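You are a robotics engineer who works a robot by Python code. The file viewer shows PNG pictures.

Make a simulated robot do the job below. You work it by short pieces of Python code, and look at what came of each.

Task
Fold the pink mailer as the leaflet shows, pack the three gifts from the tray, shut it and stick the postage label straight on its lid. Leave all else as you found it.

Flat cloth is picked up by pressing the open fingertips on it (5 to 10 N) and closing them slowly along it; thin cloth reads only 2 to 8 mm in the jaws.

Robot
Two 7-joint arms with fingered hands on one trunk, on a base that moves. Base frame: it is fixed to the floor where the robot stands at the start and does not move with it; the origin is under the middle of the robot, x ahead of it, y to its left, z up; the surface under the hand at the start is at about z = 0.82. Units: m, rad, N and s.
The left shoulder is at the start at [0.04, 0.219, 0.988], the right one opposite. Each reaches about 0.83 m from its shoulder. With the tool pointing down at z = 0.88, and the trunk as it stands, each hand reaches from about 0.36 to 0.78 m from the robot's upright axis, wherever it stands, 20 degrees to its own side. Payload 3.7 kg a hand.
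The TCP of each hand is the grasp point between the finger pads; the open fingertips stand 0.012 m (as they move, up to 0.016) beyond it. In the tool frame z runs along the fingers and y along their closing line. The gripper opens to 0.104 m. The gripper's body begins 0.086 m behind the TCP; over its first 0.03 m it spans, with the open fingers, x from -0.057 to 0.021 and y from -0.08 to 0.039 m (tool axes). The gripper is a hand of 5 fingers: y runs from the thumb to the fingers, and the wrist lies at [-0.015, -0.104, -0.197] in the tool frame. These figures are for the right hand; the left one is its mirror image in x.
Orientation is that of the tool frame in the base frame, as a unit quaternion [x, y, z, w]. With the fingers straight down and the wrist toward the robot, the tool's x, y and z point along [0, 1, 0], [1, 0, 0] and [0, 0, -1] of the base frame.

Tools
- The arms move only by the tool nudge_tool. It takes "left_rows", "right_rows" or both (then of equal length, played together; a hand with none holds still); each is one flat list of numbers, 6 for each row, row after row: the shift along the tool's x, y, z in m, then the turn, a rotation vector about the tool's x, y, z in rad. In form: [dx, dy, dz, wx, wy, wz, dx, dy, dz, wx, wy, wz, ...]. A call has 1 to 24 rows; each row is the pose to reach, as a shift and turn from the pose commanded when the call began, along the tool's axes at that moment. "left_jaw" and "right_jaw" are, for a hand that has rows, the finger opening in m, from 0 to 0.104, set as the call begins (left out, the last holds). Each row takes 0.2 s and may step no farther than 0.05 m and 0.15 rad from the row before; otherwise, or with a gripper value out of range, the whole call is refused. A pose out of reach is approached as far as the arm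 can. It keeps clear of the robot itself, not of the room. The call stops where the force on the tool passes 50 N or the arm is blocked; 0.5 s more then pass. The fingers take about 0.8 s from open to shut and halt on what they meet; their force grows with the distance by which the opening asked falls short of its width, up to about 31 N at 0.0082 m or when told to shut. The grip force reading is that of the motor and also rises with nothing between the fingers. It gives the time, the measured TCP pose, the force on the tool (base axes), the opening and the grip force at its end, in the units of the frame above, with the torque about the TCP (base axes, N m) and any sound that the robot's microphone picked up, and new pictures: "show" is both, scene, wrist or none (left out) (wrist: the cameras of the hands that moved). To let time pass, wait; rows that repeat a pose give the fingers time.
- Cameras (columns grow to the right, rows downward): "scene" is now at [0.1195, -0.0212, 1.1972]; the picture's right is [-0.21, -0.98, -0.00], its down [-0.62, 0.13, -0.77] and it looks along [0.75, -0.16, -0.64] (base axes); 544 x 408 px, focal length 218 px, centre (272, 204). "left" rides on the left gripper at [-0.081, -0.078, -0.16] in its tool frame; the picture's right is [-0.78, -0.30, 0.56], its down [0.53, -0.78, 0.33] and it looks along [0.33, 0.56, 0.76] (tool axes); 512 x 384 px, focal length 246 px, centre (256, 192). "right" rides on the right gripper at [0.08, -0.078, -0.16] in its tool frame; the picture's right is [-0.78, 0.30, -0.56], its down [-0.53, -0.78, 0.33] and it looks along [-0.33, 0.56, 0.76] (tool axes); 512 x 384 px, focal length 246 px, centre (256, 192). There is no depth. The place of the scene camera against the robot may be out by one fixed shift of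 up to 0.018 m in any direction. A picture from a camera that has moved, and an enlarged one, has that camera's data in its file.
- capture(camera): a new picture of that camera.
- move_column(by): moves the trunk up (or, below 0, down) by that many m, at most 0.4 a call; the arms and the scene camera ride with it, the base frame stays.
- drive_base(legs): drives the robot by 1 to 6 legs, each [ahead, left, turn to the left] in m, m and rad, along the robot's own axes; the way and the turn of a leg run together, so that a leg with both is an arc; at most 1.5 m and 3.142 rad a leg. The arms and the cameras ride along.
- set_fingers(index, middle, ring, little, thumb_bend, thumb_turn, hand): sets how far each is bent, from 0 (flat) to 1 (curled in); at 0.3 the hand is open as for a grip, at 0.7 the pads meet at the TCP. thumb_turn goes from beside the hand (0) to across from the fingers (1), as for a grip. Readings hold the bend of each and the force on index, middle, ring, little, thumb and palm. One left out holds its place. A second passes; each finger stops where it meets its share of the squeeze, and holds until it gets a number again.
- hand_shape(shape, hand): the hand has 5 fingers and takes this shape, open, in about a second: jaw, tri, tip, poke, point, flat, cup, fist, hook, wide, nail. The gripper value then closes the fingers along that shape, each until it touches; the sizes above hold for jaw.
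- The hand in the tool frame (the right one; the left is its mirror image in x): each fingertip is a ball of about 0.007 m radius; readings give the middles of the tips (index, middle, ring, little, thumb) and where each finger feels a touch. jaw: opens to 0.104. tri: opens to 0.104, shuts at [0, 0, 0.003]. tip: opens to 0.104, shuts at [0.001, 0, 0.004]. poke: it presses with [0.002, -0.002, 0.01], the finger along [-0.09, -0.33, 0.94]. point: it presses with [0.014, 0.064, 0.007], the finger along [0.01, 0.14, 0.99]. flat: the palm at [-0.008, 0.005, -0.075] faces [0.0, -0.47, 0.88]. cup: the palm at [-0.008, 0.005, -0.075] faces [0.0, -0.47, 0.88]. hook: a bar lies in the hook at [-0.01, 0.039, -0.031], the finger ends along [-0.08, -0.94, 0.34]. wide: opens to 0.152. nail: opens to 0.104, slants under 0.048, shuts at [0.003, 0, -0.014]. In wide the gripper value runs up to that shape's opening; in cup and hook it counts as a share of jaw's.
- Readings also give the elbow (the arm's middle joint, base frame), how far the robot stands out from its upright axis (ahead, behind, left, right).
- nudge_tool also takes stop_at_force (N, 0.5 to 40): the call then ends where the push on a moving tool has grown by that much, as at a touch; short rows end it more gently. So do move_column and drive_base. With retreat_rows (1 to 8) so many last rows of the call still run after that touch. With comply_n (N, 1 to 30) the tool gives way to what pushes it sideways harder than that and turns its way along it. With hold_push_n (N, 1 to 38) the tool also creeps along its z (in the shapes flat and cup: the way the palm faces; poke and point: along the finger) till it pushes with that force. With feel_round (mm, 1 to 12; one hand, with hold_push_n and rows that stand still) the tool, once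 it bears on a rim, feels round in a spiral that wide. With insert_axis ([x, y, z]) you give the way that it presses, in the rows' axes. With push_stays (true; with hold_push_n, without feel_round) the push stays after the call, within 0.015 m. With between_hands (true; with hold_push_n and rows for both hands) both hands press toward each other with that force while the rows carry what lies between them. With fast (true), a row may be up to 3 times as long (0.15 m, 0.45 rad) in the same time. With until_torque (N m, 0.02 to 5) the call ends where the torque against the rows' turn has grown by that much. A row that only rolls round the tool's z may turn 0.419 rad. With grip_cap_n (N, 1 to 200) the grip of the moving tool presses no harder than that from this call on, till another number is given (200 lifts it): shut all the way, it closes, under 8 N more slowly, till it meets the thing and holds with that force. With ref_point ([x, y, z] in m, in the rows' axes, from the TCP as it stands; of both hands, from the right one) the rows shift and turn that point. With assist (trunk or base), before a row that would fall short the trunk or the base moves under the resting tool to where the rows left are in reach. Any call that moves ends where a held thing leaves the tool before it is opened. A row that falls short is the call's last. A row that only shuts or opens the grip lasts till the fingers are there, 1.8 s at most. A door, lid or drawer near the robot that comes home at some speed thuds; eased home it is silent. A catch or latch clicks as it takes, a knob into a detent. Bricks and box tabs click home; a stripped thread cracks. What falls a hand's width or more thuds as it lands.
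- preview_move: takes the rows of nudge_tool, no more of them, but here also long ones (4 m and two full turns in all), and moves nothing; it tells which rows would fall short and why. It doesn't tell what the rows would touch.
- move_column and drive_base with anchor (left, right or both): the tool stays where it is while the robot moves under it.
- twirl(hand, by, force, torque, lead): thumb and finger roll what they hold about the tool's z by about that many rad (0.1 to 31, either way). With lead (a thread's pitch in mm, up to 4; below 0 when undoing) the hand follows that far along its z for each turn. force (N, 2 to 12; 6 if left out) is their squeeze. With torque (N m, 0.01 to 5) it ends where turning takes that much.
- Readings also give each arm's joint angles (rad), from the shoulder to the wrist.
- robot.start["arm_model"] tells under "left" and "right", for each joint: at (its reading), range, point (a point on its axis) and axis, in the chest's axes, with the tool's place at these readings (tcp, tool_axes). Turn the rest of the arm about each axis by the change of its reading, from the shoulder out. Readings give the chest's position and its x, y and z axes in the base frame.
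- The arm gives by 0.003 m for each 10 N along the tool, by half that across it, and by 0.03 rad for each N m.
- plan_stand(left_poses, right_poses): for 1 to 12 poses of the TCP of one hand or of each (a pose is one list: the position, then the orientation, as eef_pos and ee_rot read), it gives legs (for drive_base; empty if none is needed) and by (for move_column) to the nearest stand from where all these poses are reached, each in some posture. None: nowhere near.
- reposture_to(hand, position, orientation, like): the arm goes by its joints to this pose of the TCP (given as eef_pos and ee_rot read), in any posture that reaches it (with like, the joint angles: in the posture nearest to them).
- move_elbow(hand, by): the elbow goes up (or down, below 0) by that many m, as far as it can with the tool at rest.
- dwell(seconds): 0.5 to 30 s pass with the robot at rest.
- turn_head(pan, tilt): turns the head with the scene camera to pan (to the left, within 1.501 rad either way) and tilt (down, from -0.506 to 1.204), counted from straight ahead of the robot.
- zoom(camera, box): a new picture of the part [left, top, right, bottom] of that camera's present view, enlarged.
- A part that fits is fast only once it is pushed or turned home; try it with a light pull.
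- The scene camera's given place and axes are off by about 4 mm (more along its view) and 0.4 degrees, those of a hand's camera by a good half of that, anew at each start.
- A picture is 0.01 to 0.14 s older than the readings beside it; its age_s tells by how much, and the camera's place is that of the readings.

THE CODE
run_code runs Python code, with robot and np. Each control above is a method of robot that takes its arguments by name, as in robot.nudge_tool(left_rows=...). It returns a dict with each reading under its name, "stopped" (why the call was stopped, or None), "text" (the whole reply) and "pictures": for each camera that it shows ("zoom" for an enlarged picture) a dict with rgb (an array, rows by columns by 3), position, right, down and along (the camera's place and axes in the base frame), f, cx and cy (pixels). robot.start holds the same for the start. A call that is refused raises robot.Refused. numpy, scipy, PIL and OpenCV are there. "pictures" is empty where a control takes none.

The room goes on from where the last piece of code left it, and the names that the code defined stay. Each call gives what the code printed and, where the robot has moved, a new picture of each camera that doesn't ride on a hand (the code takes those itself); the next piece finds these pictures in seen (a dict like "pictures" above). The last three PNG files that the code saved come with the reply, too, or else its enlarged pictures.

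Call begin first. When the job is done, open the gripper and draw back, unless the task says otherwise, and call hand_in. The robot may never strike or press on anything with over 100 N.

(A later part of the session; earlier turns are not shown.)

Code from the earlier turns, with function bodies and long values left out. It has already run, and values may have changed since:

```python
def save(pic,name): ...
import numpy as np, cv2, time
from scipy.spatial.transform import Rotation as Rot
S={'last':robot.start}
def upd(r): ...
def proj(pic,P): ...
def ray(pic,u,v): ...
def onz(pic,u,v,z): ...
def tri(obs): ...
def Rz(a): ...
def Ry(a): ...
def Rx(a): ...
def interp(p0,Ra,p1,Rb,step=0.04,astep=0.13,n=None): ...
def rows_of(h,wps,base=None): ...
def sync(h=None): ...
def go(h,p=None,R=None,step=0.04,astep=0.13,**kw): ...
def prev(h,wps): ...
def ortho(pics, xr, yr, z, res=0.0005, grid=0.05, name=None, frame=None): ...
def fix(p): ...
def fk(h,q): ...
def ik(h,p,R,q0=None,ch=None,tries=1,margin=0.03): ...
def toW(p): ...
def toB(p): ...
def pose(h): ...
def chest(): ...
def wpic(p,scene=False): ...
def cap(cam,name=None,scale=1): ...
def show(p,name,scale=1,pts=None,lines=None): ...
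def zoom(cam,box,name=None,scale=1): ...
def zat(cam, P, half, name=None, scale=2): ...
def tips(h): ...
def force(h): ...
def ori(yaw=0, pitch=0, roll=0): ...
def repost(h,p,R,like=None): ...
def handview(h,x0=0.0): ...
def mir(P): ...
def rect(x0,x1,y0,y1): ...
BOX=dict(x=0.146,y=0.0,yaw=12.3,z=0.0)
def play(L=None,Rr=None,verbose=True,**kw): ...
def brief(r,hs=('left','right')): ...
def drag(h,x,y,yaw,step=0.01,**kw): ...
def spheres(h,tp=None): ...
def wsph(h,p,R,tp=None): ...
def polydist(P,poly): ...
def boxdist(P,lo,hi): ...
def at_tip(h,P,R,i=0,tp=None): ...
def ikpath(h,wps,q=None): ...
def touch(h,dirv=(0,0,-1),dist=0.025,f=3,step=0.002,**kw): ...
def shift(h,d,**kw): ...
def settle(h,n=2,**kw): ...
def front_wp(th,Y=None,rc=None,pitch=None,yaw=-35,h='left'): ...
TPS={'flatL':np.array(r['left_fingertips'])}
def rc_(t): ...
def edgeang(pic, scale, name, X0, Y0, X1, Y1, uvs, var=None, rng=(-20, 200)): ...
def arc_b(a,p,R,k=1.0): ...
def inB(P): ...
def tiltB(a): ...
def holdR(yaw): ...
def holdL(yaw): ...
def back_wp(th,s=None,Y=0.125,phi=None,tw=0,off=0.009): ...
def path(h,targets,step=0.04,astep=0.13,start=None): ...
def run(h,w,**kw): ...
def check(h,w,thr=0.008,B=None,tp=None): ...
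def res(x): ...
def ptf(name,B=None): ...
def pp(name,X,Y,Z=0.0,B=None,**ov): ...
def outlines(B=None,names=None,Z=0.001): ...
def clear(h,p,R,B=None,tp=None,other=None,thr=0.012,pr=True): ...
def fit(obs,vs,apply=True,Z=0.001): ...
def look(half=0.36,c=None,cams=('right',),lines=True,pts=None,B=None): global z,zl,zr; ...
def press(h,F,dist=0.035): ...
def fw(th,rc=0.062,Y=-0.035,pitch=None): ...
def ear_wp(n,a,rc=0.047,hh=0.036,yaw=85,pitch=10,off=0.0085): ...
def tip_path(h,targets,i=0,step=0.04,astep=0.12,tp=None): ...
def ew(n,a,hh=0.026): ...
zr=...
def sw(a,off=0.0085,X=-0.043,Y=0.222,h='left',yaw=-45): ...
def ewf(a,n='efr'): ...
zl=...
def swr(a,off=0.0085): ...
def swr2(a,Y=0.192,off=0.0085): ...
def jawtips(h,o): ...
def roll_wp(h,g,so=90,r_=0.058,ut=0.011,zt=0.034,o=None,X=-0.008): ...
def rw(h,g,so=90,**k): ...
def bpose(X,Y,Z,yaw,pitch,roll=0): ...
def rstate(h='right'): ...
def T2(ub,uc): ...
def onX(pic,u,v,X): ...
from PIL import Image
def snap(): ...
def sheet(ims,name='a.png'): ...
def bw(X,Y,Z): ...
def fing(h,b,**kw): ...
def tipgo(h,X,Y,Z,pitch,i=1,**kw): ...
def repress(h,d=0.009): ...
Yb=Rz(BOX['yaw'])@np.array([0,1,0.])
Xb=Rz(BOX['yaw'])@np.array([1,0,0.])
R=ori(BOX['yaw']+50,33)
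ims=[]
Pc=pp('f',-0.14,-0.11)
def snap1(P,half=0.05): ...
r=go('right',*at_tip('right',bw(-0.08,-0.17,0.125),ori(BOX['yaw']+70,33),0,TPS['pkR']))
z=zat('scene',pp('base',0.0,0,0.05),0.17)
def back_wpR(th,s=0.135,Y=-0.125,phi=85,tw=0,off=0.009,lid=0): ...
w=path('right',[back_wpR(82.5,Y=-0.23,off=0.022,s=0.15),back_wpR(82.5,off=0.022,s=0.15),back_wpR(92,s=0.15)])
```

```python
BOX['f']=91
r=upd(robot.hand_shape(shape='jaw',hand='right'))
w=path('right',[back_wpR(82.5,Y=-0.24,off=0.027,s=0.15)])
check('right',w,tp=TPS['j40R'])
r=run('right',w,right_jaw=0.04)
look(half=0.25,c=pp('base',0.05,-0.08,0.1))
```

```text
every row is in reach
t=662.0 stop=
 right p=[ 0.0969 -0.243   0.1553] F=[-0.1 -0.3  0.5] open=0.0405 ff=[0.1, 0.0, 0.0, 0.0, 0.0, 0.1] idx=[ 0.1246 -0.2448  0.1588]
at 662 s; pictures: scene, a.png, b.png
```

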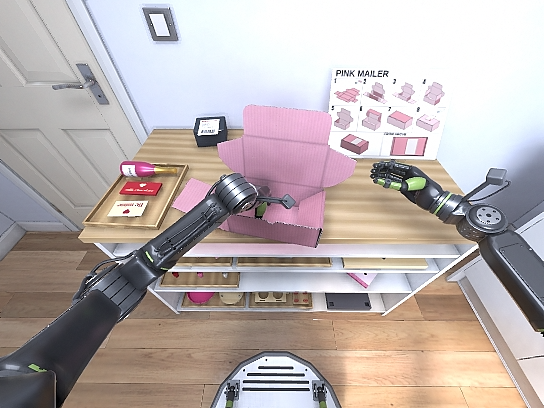

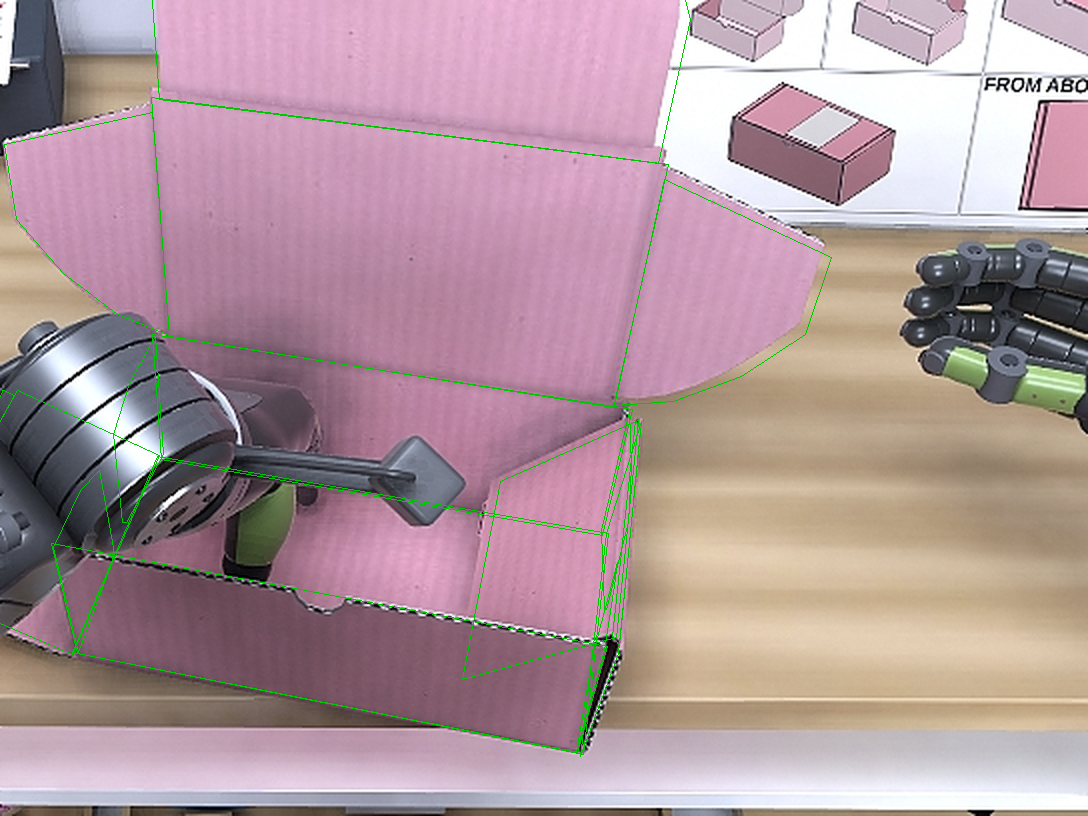

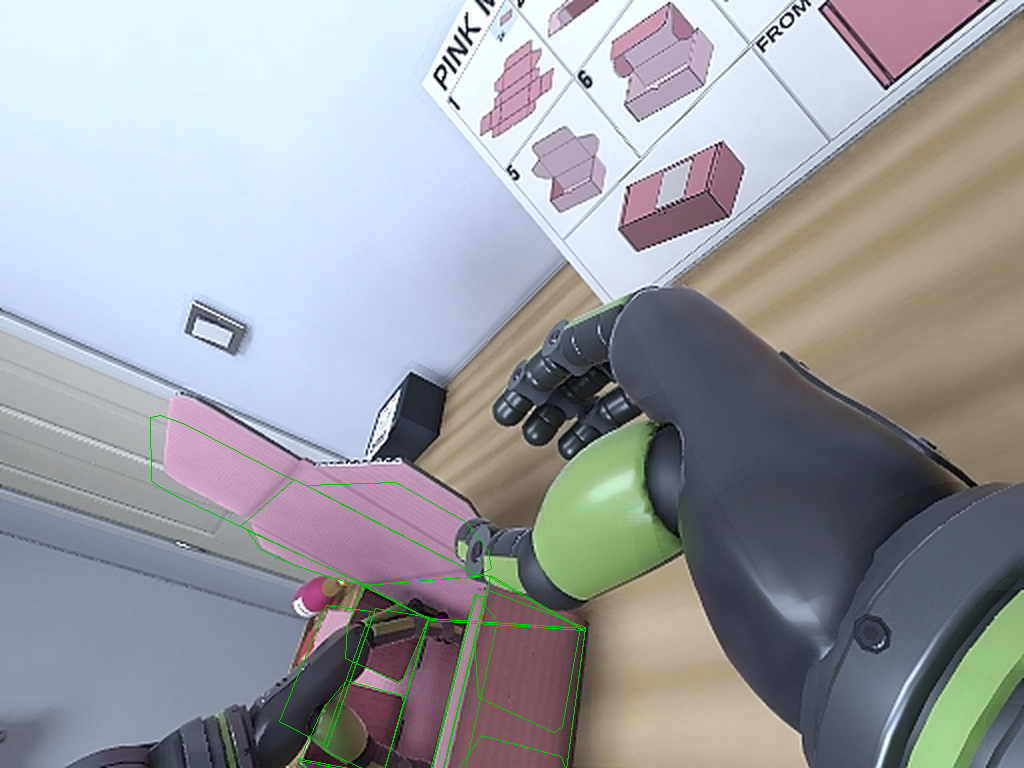

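```python
fit([(z,2,'lid',0.281,-0.113,665,152),(zr,2,'lid',0.281,-0.113,305,462),(z,2,'dr',0.248,-0.188,824,245),(zr,2,'dr',0.248,-0.188,402,461),(z,2,'b',0.151,-0.122,628,410),(zr,2,'b',0.151,-0.122,487,585),(z,2,'lid',0.281,0.113,153,92)],['b','lid','dr'],Z=0)
th0=BOX['b']+BOX['lid']*0.45
w=path('right',[back_wpR(th0,Y=-0.23,off=0.027,s=0.15),back_wpR(th0,Y=-0.112,off=0.027,s=0.15)],step=0.02)
check('right',w,tp=TPS['j40R'])
```

```text
{'b': 85.8518, 'lid': -7.7636, 'dr': -3.63} res mm [2.1 1.6 2.3 3.1 3.1 2.2 2.8]
6 [ 0.1241 -0.1199  0.158 ] dr:palm 5
every row is in reach
at 662 s; pictures: scene
```

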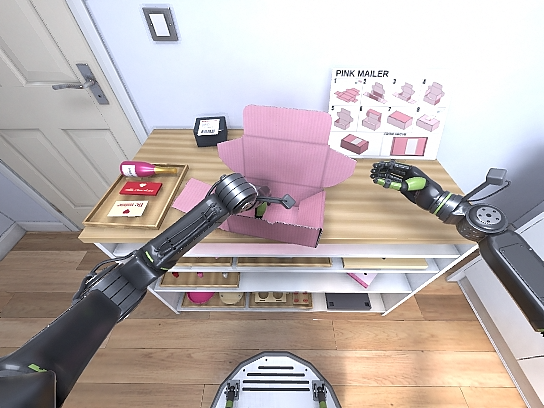

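```python
w=path('right',[back_wpR(th0,Y=-0.23,off=0.027,s=0.145),back_wpR(th0,Y=-0.116,off=0.027,s=0.145)],step=0.02)
r=run('right',w)
ims=[]; Pc=pp('b',0.14,-0.11)
def snap2(P,half=0.05):
    c_=zat('scene',P,half); d_=zat('right',P,half); ims.append((Image.fromarray(c_['rgb']).resize((480,360)),Image.fromarray(d_['rgb']).resize((480,360)))); return c_,d_
snap2(Pc)
for th in [86,90,94,97]:
    r=go('right',*back_wpR(th,Y=-0.116,s=0.145,phi=88),step=0.004,verbose=False); r=settle('right',1,verbose=False)
    print(th,inB(tips('right'))[1],force('right').round(1),r['right_finger forces'],force('left').round(1))
    if th>=90: snap2(Pc)
    if sum(r['right_finger forces'])>5: break
sheet(ims)
```

```text
t=663.8 stop=
 right p=[ 0.124  -0.1257  0.1491] F=[-0.7  0.8  0. ] open=0.0405 ff=[0.0, 0.0, 0.0, 0.0, 0.0, 0.0] idx=[ 0.1517 -0.1275  0.1527]
86 [ 0.0879 -0.1162  0.1408] [ 2.1 -1.3 -0.4] [0.8, 0.9, 0.4, 0.0, 0.0, 0.0] [-1.3  1.2 18.9]
90 [ 0.0772 -0.1172  0.1425] [ 3.1  0.  -0.9] [0.0, 1.1, 2.0, 0.3, 0.0, 0.0] [-5.1  1.2 19.9]
94 [ 0.0678 -0.1179  0.144 ] [ 4.2 -3.4 -1.1] [0.0, 0.1, 3.6, 0.9, 0.1, 0.0] [-8.1  2.5 21.2]
97 [ 0.0613 -0.1176  0.1431] [ 6.1 -4.5 -1.1] [0.0, 0.0, 4.6, 1.8, 0.1, 0.1] [-9.5  1.6 21.7]
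at 671 s; pictures: scene, a.png
```

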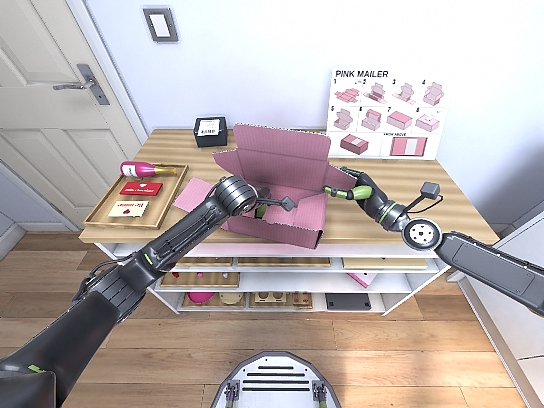

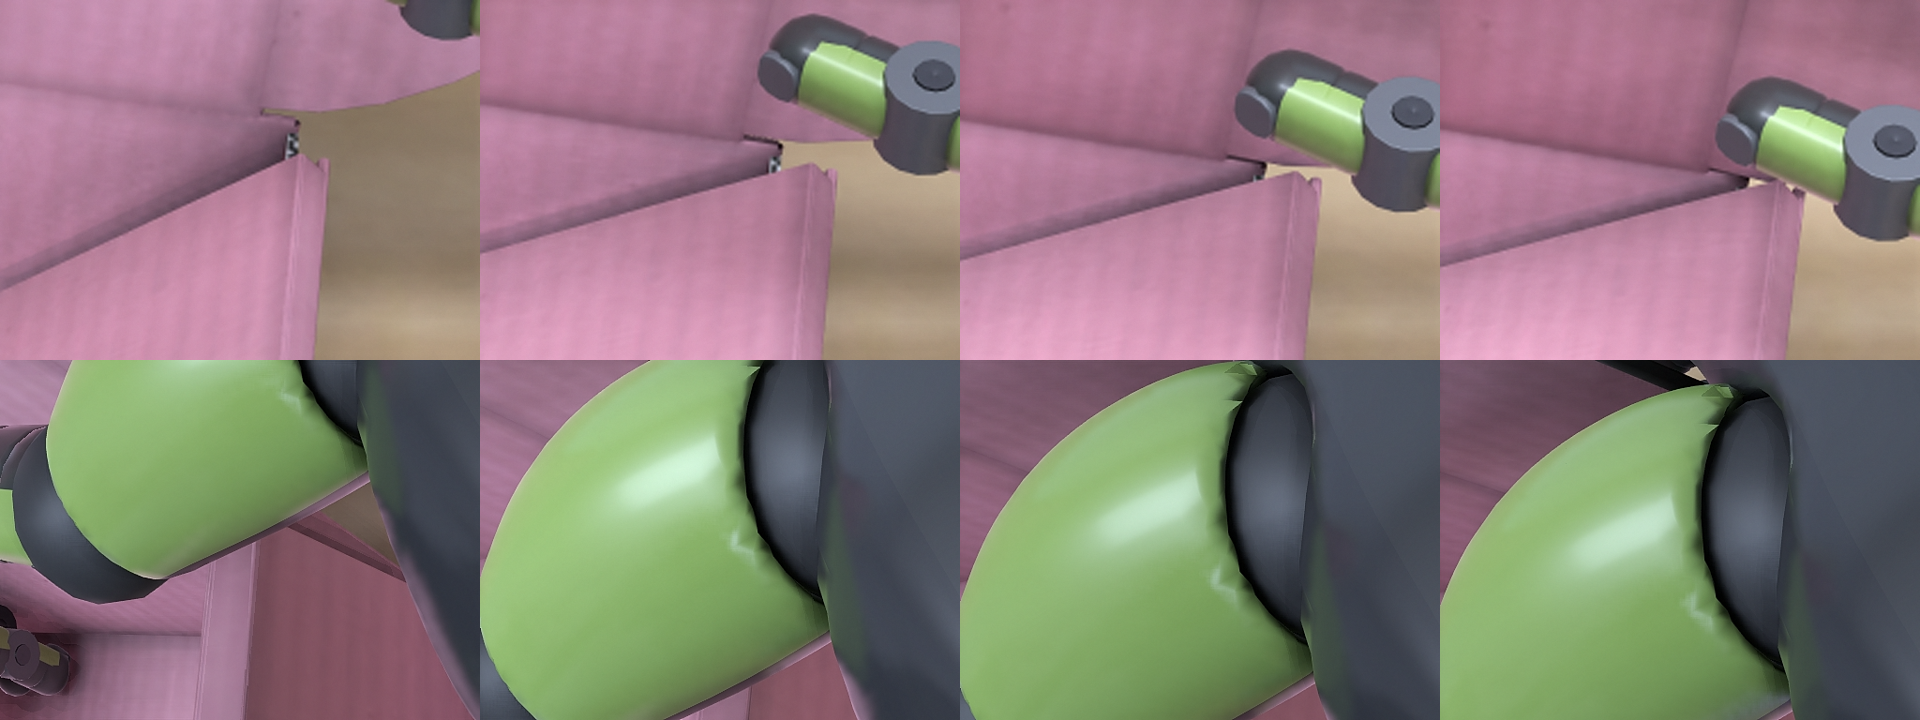

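```python
r=go('right',*back_wpR(88,Y=-0.116,s=0.145,phi=88,off=0.025),step=0.006,verbose=False)
r=go('right',*back_wpR(87,Y=-0.24,s=0.15,phi=88,off=0.027),step=0.02)
print(force('left'),S['last']['left_finger forces'],S['last'].get('left_touch'))
look(half=0.2,c=pp('base',0.0,-0.03,0.07),B=dict(BOX,b=90),cams=('right','left'))
```

```text
t=674.7 stop=
 right p=[ 0.0846 -0.2416  0.1578] F=[-0.3  1.   0.2] open=0.0395 ff=[0.0, 0.0, 0.0, 0.1, 0.0, 0.1] idx=[ 0.1121 -0.2432  0.1629]
[-1.3926 -0.4904 17.5   ] [0.0, 6.1, 0.0, 0.0, 13.4, 0.0] [None, [0.0149, 0.0465, 0.0114], None, None, [-0.0019, -0.056, 0.01]]
at 675 s; pictures: scene, a.png, b.png, c.png
```

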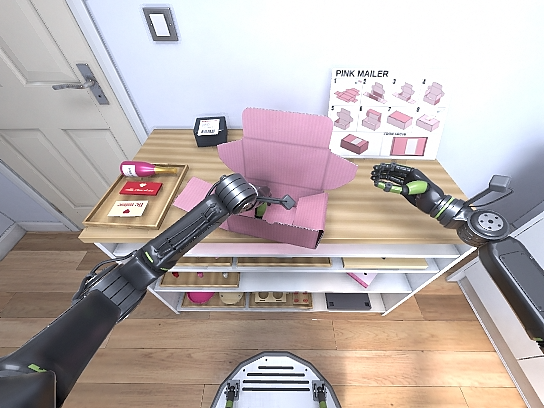

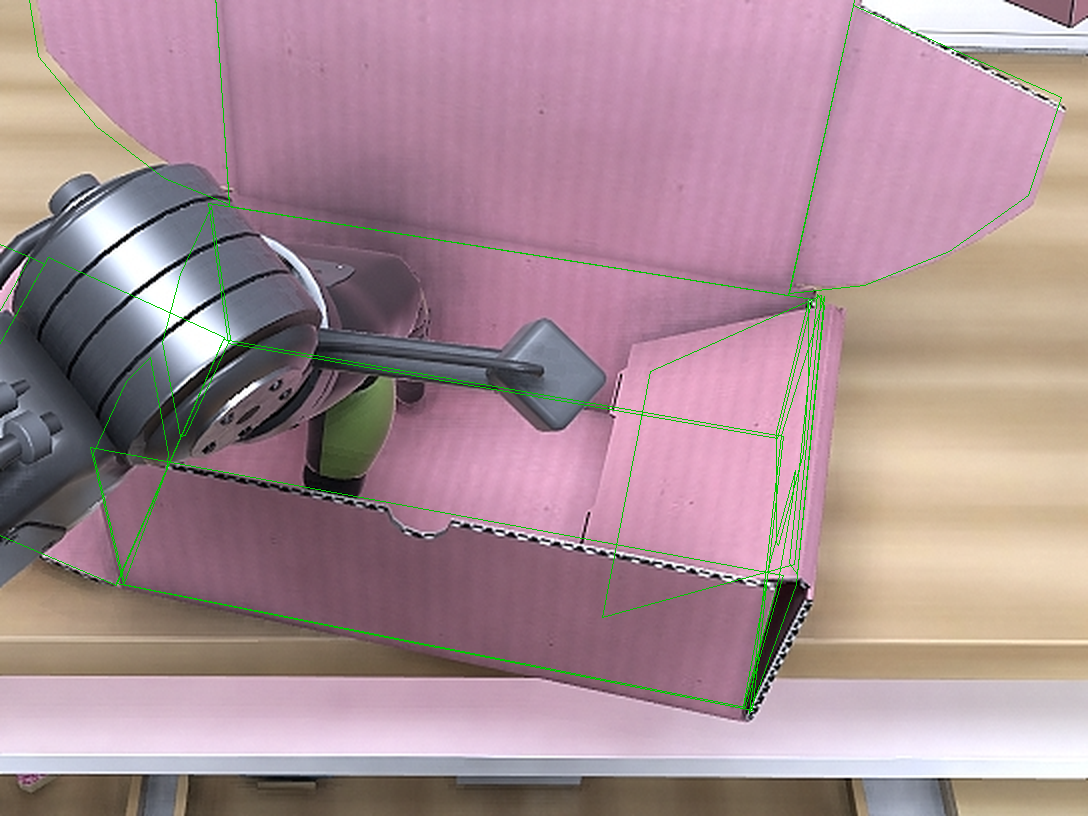

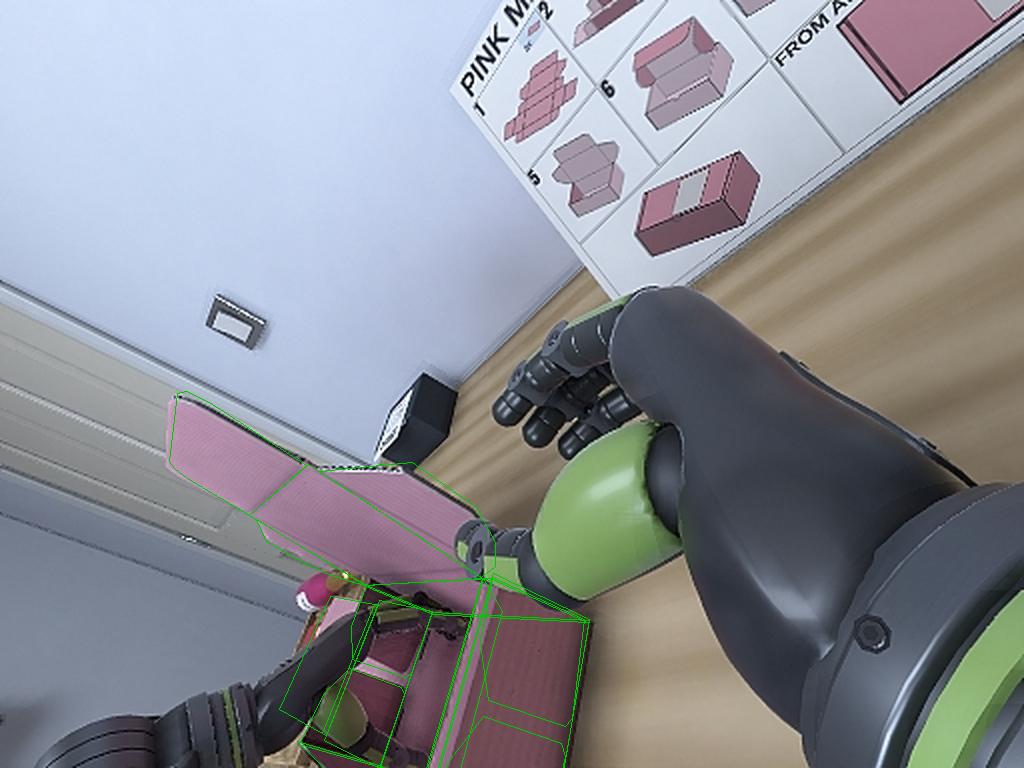

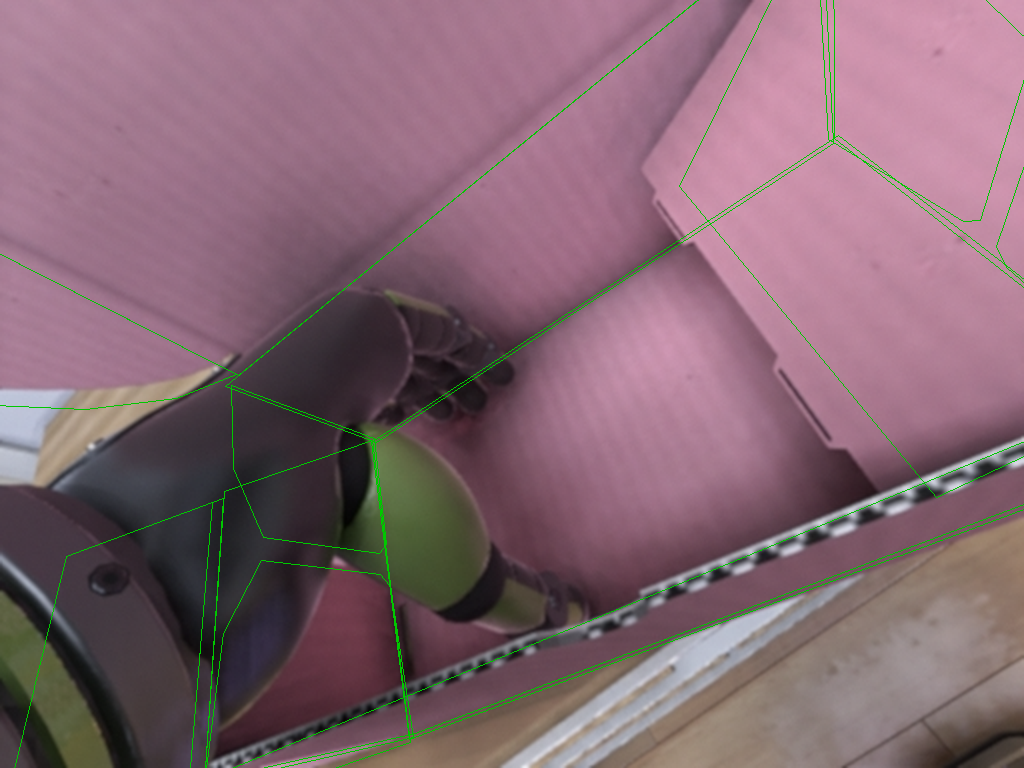

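```python
fit([(z,2,'base',-0.0685,-0.1245,748,720),(z,2,'base',-0.0685,0.1245,120,585),(z,2,'f',-0.151,-0.122,776,585),(z,2,'f',-0.151,0,421,514),(z,2,'b',0.151,-0.122,816,291),(zr,2,'b',0.151,-0.122,484,582),(zr,2,'base',0.0685,-0.1245,592,626),
 (z,2,'sor',-0.0685,-0.209,812,598),(z,2,'sir',0.0615,-0.297,632,345),(zl,2,'sir',0.0615,-0.297,642,167)],['x','y','yaw','f','b','sor','sir'],Z=0)
BOX['lid']=-5
print(inB(pose('left')[0]))
Yb=Rz(BOX['yaw'])@np.array([0,1,0.]); Xb=Rz(BOX['yaw'])@np.array([1,0,0.])
p1,R1,o1,pi1,ov=roll_wp('right',112,so=86,r_=0.052,ut=0.017,o=0.08); print(inB(p1),o1,pi1)
w=path('right',[(p1-0.10*Yb+[0,0,0.09],R1),(p1-0.015*Yb+[0,0,0.06],R1),(p1-0.004*Yb+[0,0,0.008],R1)])
print(len(w)); check('right',w,tp=jawtips('right',0.08))
```

```text
{'x': 0.0623, 'y': 0.0115, 'yaw': -13.3763, 'f': 91.1582, 'b': 89.1277, 'sor': 84.9381, 'sir': 87.2831} res mm [0.5 2.8 0.9 0.2 4.4 4.5 1.4 1.2 1.8 1. ]
[[0.0026 0.0412 0.013 ]]
[[-0.008  -0.1085  0.0492]] 0.08 44.57088859338863
19
every row is in reach
at 675 s; pictures: scene
```

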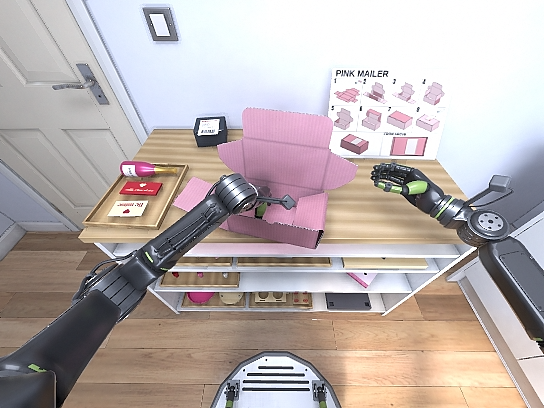

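```python
p1,R1,o1,pi1,ov=roll_wp('right',112,so=86,r_=0.054,ut=0.018); print(inB(p1),o1,pi1)
w=path('right',[(p1-0.10*Yb+[0,0,0.10],R1),(p1-0.008*Yb+[0,0,0.07],R1),(p1-0.002*Yb+[0,0,0.008],R1)],step=0.03)
check('right',w,tp=jawtips('right',o1))
r=run('right',w,right_jaw=float(o1)); 
if not r['bad']:
    for g,so in [(122,88),(135,90),(148,90)]:
        p,R,o,pitch,ov=roll_wp('right',g,so=so,r_=0.062,zt=0.03)
        r=go('right',p,R,step=0.005,right_jaw=float(o),verbose=False); r=settle('right',1,verbose=False); print(g,o,pitch); rstate()
        if r['bad']: break
Pc=pp('sor',-0.058,-0.207,sor=90); ims=[]; snap(); sheet(ims)
```

```text
[[-0.008  -0.1073  0.06  ]] 0.06855523254005316 32.39267021052925
19 [ 0.0283 -0.0969  0.1109] sor:thumbtip 8 spr:thumbtip 8
20 [ 0.0287 -0.095   0.0902] sor:thumbtip 7
21 [ 0.0292 -0.093   0.0695] sor:thumbtip 7
every row is in reach
t=679.7 stop=
 right p=[ 0.0302 -0.0927  0.0696] F=[0.8 0.3 0.1] open=0.0685 ff=[0.0, 0.0, 0.0, 0.0, 0.0, 0.1] idx=[ 0.0336 -0.0553  0.0879]
122 0.06332177623948149 25.257696481653856
  open 0.0644 F [-0.2 -0.2  0. ] ff [0.2, 0.1, 0.0, 0.0, 0.3, 0.0] mid [ 0.0031 -0.064   0.0626] thumb [-0.0091 -0.1353  0.0304] L [-0.3 -0.5 18.2]
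135 0.053770309028388946 15.688788200541152
  open 0.0436 F [-0.1 -1.9 -0.7] ff [0.1, 0.0, 0.1, 0.1, 2.0, 0.1] mid [ 0.0026 -0.0737  0.0462] thumb [-0.0086 -0.1313  0.0309] L [-0.3 -0.6 18. ]
148 0.04233340196433617 7.797654369177562
  open 0.0394 F [-0.5 -1.4  0.3] ff [0.0, 0.0, 0.2, 0.0, 1.2, 0.0] mid [ 0.0044 -0.0792  0.0373] thumb [-0.008  -0.1312  0.03  ] L [-0.1 -0.2 18.2]
at 685 s; pictures: scene, a.png
```

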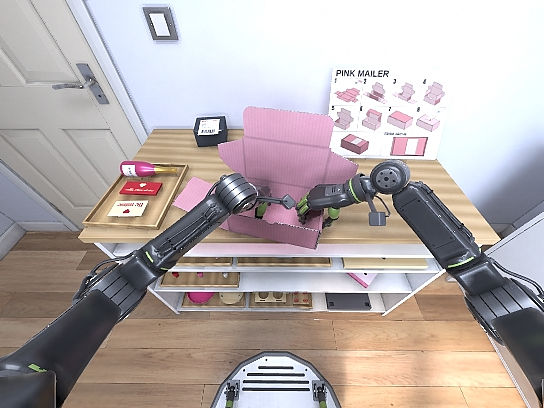

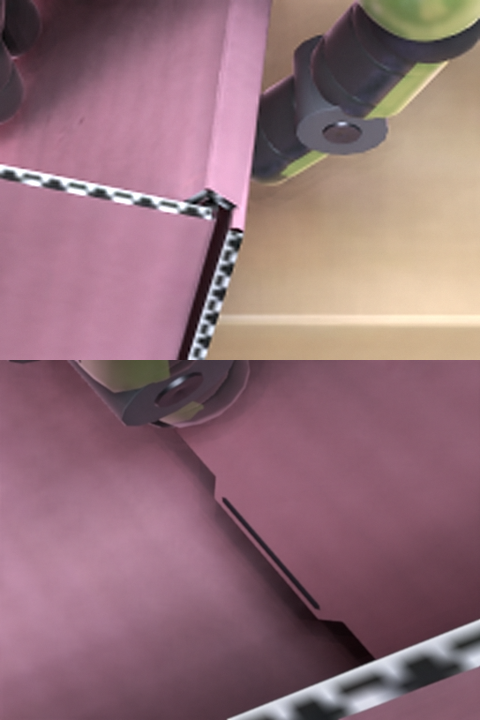

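```python
ims=[]
for o,Z in [(0.036,0.028),(0.028,0.025),(0.020,0.024),(0.012,0.024)]:
    p,R=bpose(-0.008,-0.1315+0.0075+o/2-0.001,Z,90,2)
    r=go('right',p,R,step=0.002,right_jaw=o,verbose=False); r=settle('right',2,verbose=False); print(o); rstate()
    snap()
    if r['bad'] or r['right_grasp_force']>28: break
sheet(ims)
```

```text
0.036
  open 0.0329 F [-0.9 -2.7  1.2] ff [0.0, 0.0, 0.3, 0.0, 1.4, 0.0] mid [ 0.003  -0.0837  0.0244] thumb [-0.0077 -0.133   0.0248] L [-0.1 -0.3 17.4]
0.028
  open 0.0267 F [0.8 0.8 0.7] ff [0.3, 0.3, 0.0, 0.0, 0.6, 0.1] mid [ 0.0026 -0.0916  0.0227] thumb [-0.008  -0.1321  0.0229] L [-1.3  1.1 18.1]
0.02
  open 0.0182 F [-0.1  0.7  0.7] ff [0.2, 0.3, 0.0, 0.4, 0.5, 0.0] mid [ 0.002  -0.0997  0.0217] thumb [-0.0089 -0.1315  0.0212] L [ 1.2  0.9 18.2]
0.012
  open 0.0129 F [-0.3  1.   0. ] ff [0.1, 0.2, 0.1, 0.9, 1.1, 0.0] mid [ 0.002  -0.107   0.0218] thumb [-0.0082 -0.1313  0.0221] L [ 0.1 -0.  17.8]
at 693 s; pictures: scene, a.png
```

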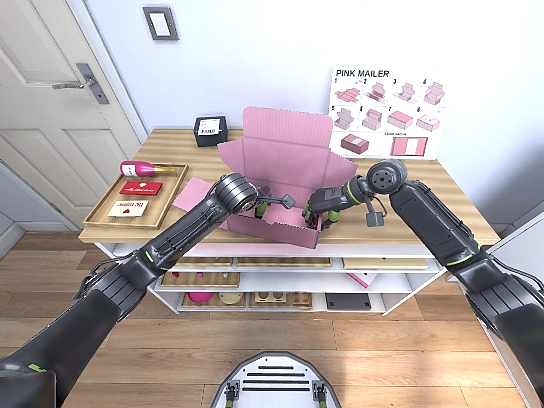

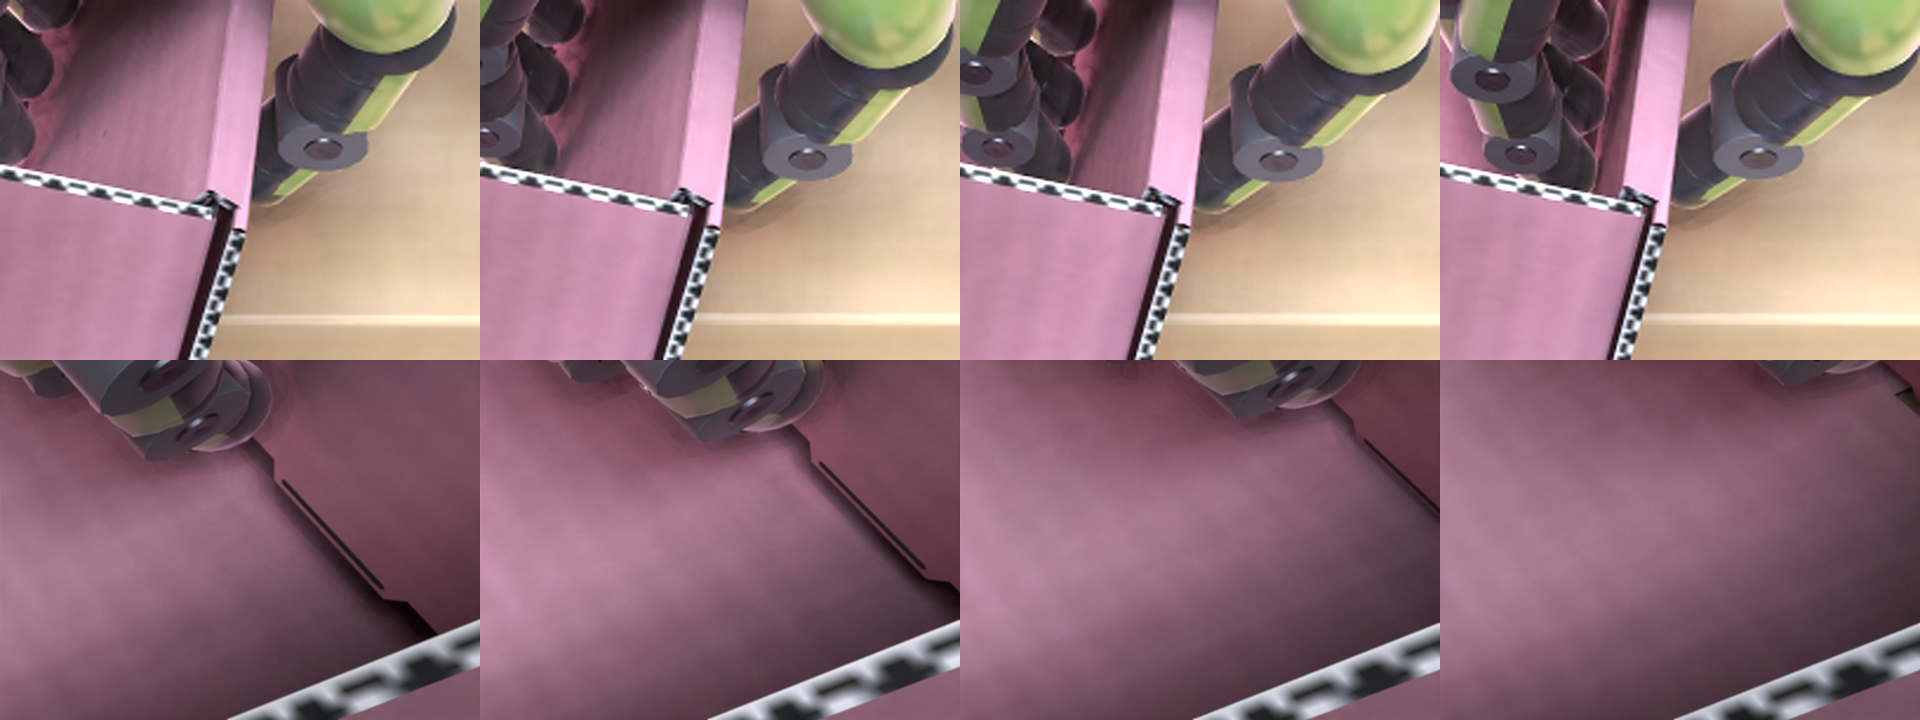

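```python
ims=[]
for o,Z in [(0.006,0.024),(0.0,0.024)]:
    p,R=bpose(-0.008,-0.1205,Z,90,2)
    r=go('right',p,R,step=0.002,right_jaw=o,verbose=False,grip_cap_n=20); r=settle('right',3,verbose=False); print(o); rstate()
    snap()
sheet(ims)
```

```text
0.006
  open 0.0081 F [1.7 2.4 0.5] ff [3.9, 2.8, 0.5, 2.8, 6.9, 0.0] mid [ 0.0036 -0.1089  0.0211] thumb [-0.0076 -0.1295  0.0227] L [ 0.   0.7 18.9]
0.0
  open 0.0068 F [2.6 2.6 0. ] ff [9.5, 5.9, 1.6, 3.0, 17.2, 0.0] mid [ 0.0029 -0.1105  0.022 ] thumb [-0.0078 -0.1285  0.0228] L [-0.   0.5 18.8]
at 697 s; pictures: scene, a.png
```

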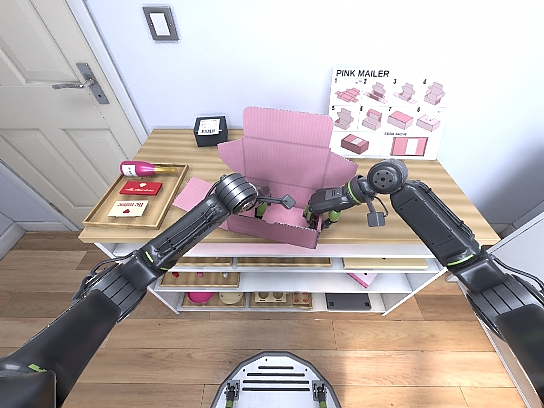

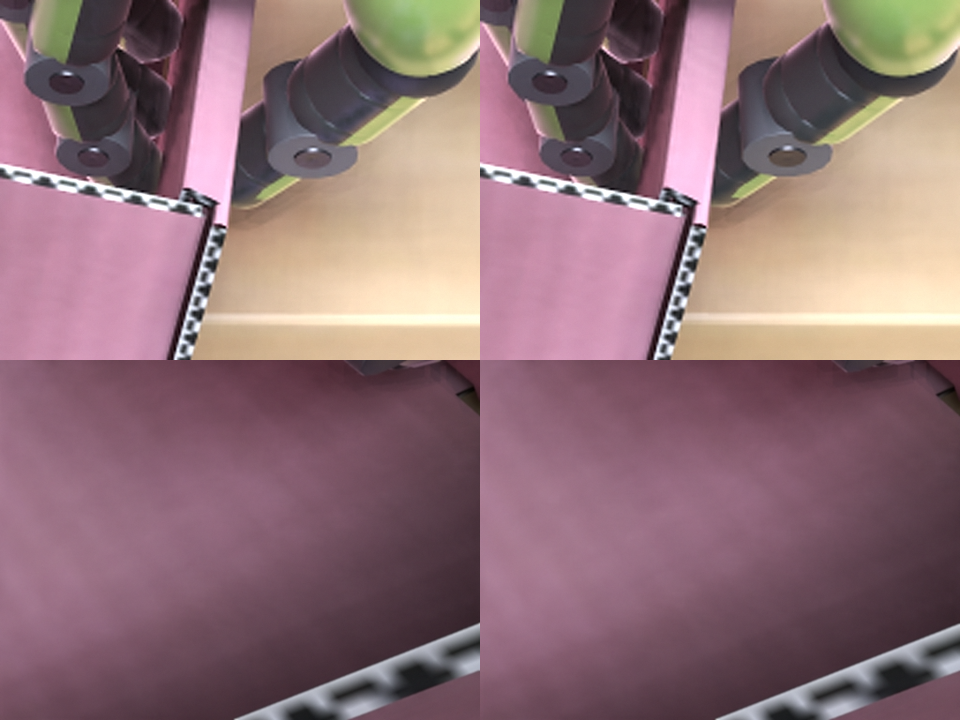

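```python
print([k for k in S['last'].keys()])
a=zoom('left',[452,120,512,190],'a.png',2)
b=zoom('right',[190,130,290,230],'b.png',2)
```

```text
['stopped', 'text', 't', 'left_eef_pos', 'left_ee_rot', 'left_contact_force', 'left_mean force', 'left_torque', 'left_opening', 'left_grasp_force', 'left_shape', 'left_bend', 'left_finger forces', 'left_fingertips', 'left_touch', 'left_joint angles', 'left_elbow', 'right_eef_pos', 'right_ee_rot', 'right_contact_force', 'right_mean force', 'right_torque', 'right_opening', 'right_grasp_force', 'right_shape', 'right_bend', 'right_finger forces', 'right_fingertips', 'right_touch', 'right_joint angles', 'right_elbow', "right joints allow a turn about the tool's z of", 'trunk travel left (down, up)', 'robot x, y, heading', 'stands out', 'chest position', 'chest axes', 'head pan, tilt', 'pictures', 'bad']
at 697 s; pictures: a.png, b.png
```

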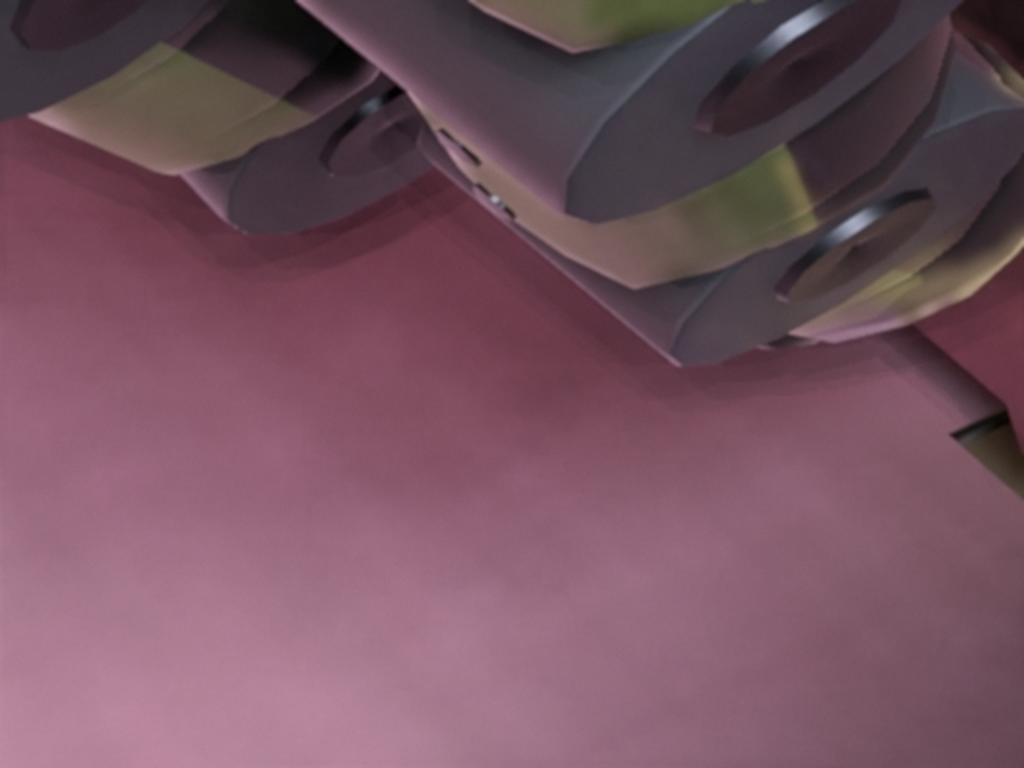

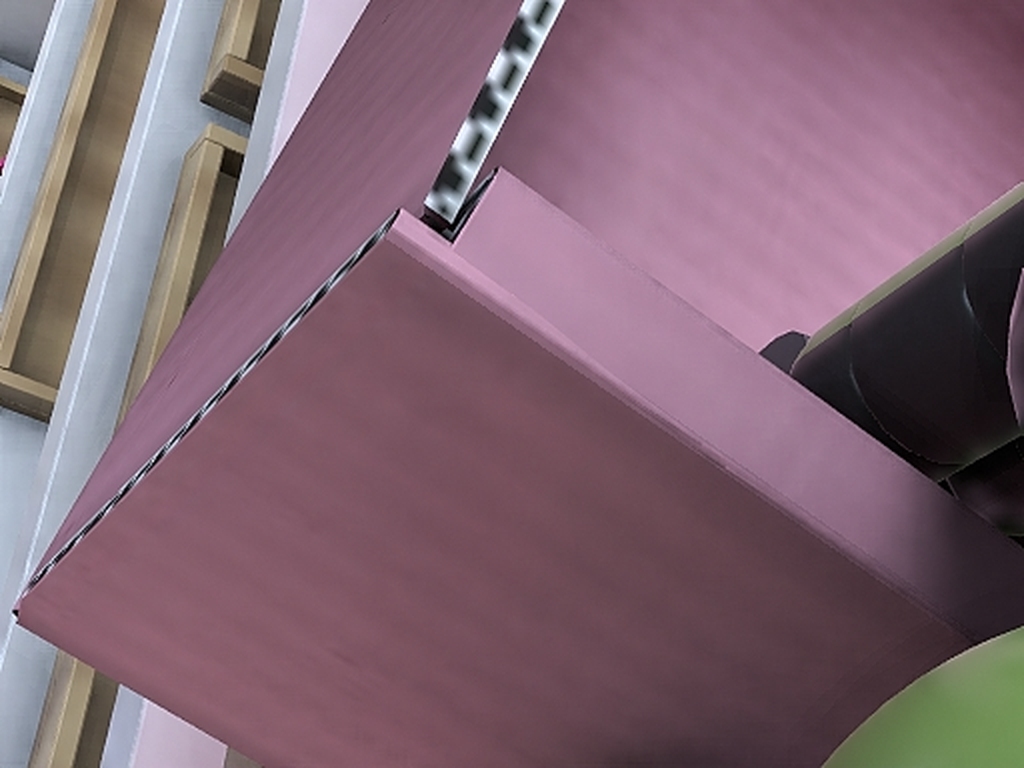

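```python
_upd0=upd
SOUNDS=[]
def upd(r):
    r=_upd0(r)
    for l in r['text'].split('\n'):
        if any(k in l.lower() for k in ('click','sound','thud','crack','heard','microph')): SOUNDS.append((r['t'],l)); print('  SOUND',r['t'],l[:200])
    return r
ims=[]
for o,Y in [(0.014,-0.119),(0.03,-0.116),(0.05,-0.112)]:
    p,R=bpose(-0.008,Y,0.026,90,2)
    r=go('right',p,R,step=0.002,right_jaw=o,verbose=False); r=settle('right',2,verbose=False); print(o); rstate()
    snap()
sheet(ims)
```

```text
0.014
  open 0.0145 F [ 0.5  0.5 -0.3] ff [0.5, 0.2, 0.1, 0.0, 0.1, 0.1] mid [ 0.0038 -0.1043  0.0224] thumb [-0.0083 -0.1297  0.0233] L [-0.2  1.3 18.8]
0.03
  open 0.0307 F [-0.5  0.6  0.1] ff [0.4, 0.2, 0.1, 0.0, 0.0, 0.0] mid [ 0.003  -0.0935  0.0223] thumb [-0.0077 -0.1389  0.0222] L [-0.1  0.3 17.3]
0.05
  open 0.0502 F [ 0.1 -0.6  0.5] ff [0.2, 0.1, 0.0, 0.0, 0.0, 0.0] mid [ 0.0032 -0.0787  0.0237] thumb [-0.0082 -0.1452  0.0229] L [-0.4  0.2 17.9]
at 700 s; pictures: scene, a.png
```

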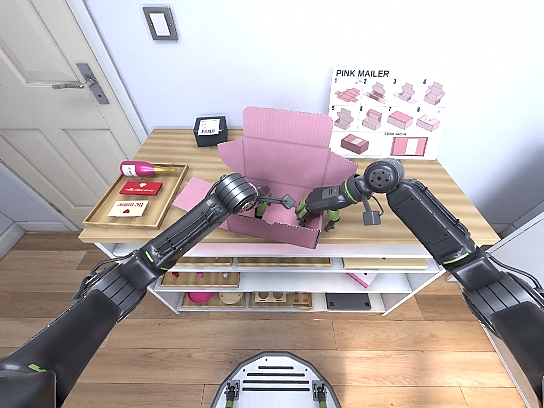

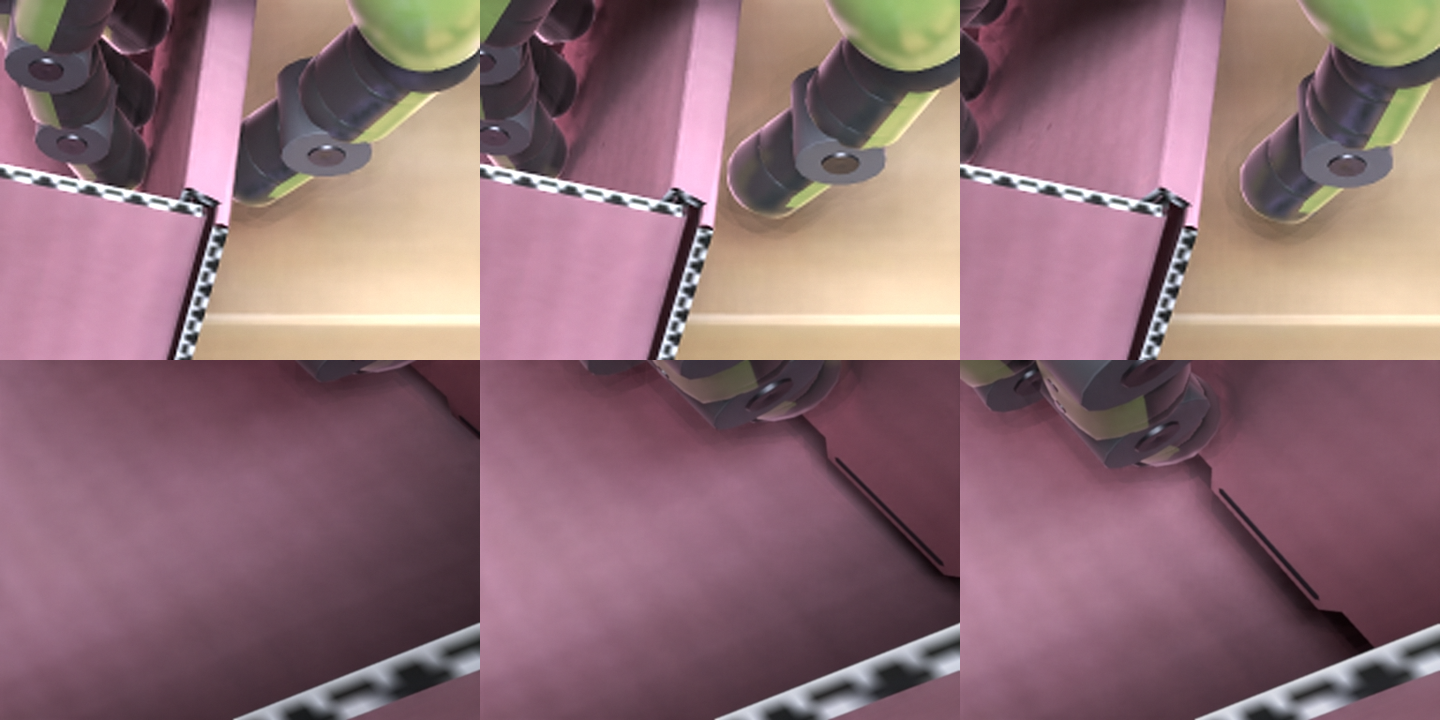

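```python
p,R=bpose(-0.008,-0.108,0.034,90,12)
r=go('right',p,R,step=0.004,verbose=False)
r=upd(robot.set_fingers(thumb_bend=0.38,little=0.1,hand='right'))
r=upd(robot.set_fingers(thumb_turn=0.25,hand='right')); rstate(); print(r['right_bend'])
p,R=bpose(-0.008,-0.104,0.030,90,26)
r=go('right',p,R,step=0.004,verbose=False); rstate()
r=upd(robot.set_fingers(index=0.66,middle=0.66,ring=0.64,hand='right')); rstate(); print(r['right_fingertips'])
ims=[]
for Z in [0.022,0.018,0.014,0.010,0.006,0.002]:
    p,R=bpose(-0.008,-0.102,Z,90,26)
    r=go('right',p,R,step=0.002,verbose=False); r=settle('right',1,verbose=False); rstate(); print(inB(pose('right')[0]),r.get('right_touch'))
    if Z in (0.018,0.010,0.002): snap()
    if force('right')[2]>22 or r['bad']: break
snap(); sheet(ims)
```

```text
open 0.0739 F [ 0.4  0.1 -0.9] ff [0.2, 0.1, 0.0, 0.0, 0.0, 0.1] mid [ 0.0028 -0.0762  0.0364] thumb [-0.0435 -0.1585  0.0242] L [ 0.4  1.3 18.4]
[0.51, 0.5, 0.51, 0.16, 0.37, 0.77]
  open 0.0828 F [ 0.5 -0.4  0.2] ff [0.1, 0.2, 0.1, 0.0, 0.1, 0.1] mid [ 0.0028 -0.0737  0.0395] thumb [-0.0664 -0.1538  0.0176] L [-0.6  1.  17.7]
  open 0.0883 F [ 0.2  1.9 -0.3] ff [0.0, 0.0, 0.6, 0.0, 0.1, 0.1] mid [ 0.0033 -0.0936  0.0305] thumb [-0.0938 -0.1553  0.0419] L [ 0.3  1.1 17.7]
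[[0.0059, 0.013, 0.0037], [-0.0111, 0.0107, 0.0031], [-0.0266, 0.0094, -0.0016], [-0.0479, 0.0669, -0.0275], [0.0858, -0.0402, -0.0342]]
  open 0.0968 F [-0.2  1.4  0.2] ff [0.1, 0.3, 0.0, 0.0, 0.0, 0.0] mid [ 0.0019 -0.0894  0.023 ] thumb [-0.1025 -0.1535  0.0464] L [ 0.4  1.2 18.1]
[[-0.0084 -0.1025  0.0213]] [None, [-0.0098, 0.0053, 0.0039], None, None, None]
  open 0.0964 F [0.1 1.1 0.5] ff [0.2, 0.2, 0.0, 0.0, 0.1, 0.1] mid [ 0.0026 -0.0902  0.0201] thumb [-0.1036 -0.1544  0.0424] L [ 0.6  1.1 17.7]
[[-0.0095 -0.1035  0.0173]] None
  open 0.0967 F [0.  0.1 0.5] ff [0.0, 0.5, 0.0, 0.2, 0.1, 0.6] mid [ 0.0013 -0.0892  0.0153] thumb [-0.1023 -0.1524  0.0391] L [ 0.4  0.7 18.5]
[[-0.0083 -0.1015  0.014 ]] [None, [-0.0105, 0.0067, 0.0025], None, None, None]
  open 0.0967 F [0.2 0.5 5.2] ff [0.1, 0.1, 0.0, 1.2, 0.0, 3.7] mid [ 0.0018 -0.0891  0.0142] thumb [-0.1031 -0.1547  0.0374] L [ 0.9  0.7 17.7]
[[-0.0093 -0.1032  0.0124]] [None, None, None, [-0.0486, 0.0187, -0.0736], None]
  open 0.0971 F [-0.3  1.  10.1] ff [0.9, 0.0, 0.0, 1.3, 0.0, 8.8] mid [ 0.004  -0.0888  0.0138] thumb [-0.1014 -0.1539  0.0367] L [ 1.5 -0.2 16. ]
[[-0.0072 -0.1028  0.012 ]] [[0.0101, 0.0203, -0.0708], None, None, [-0.0477, 0.0194, -0.0744], None]
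  open 0.0960 F [-1.1  0.8 15.6] ff [0.5, 0.0, 0.1, 0.6, 0.0, 14.9] mid [ 0.0023 -0.0885  0.013 ] thumb [-0.1032 -0.1534  0.0358] L [ 1.5  0.5 16.7]
[[-0.009  -0.1024  0.0112]] [[0.0099, 0.0199, -0.0702], None, None, [-0.0486, 0.0196, -0.0742], None]
at 716 s; pictures: scene, a.png
```

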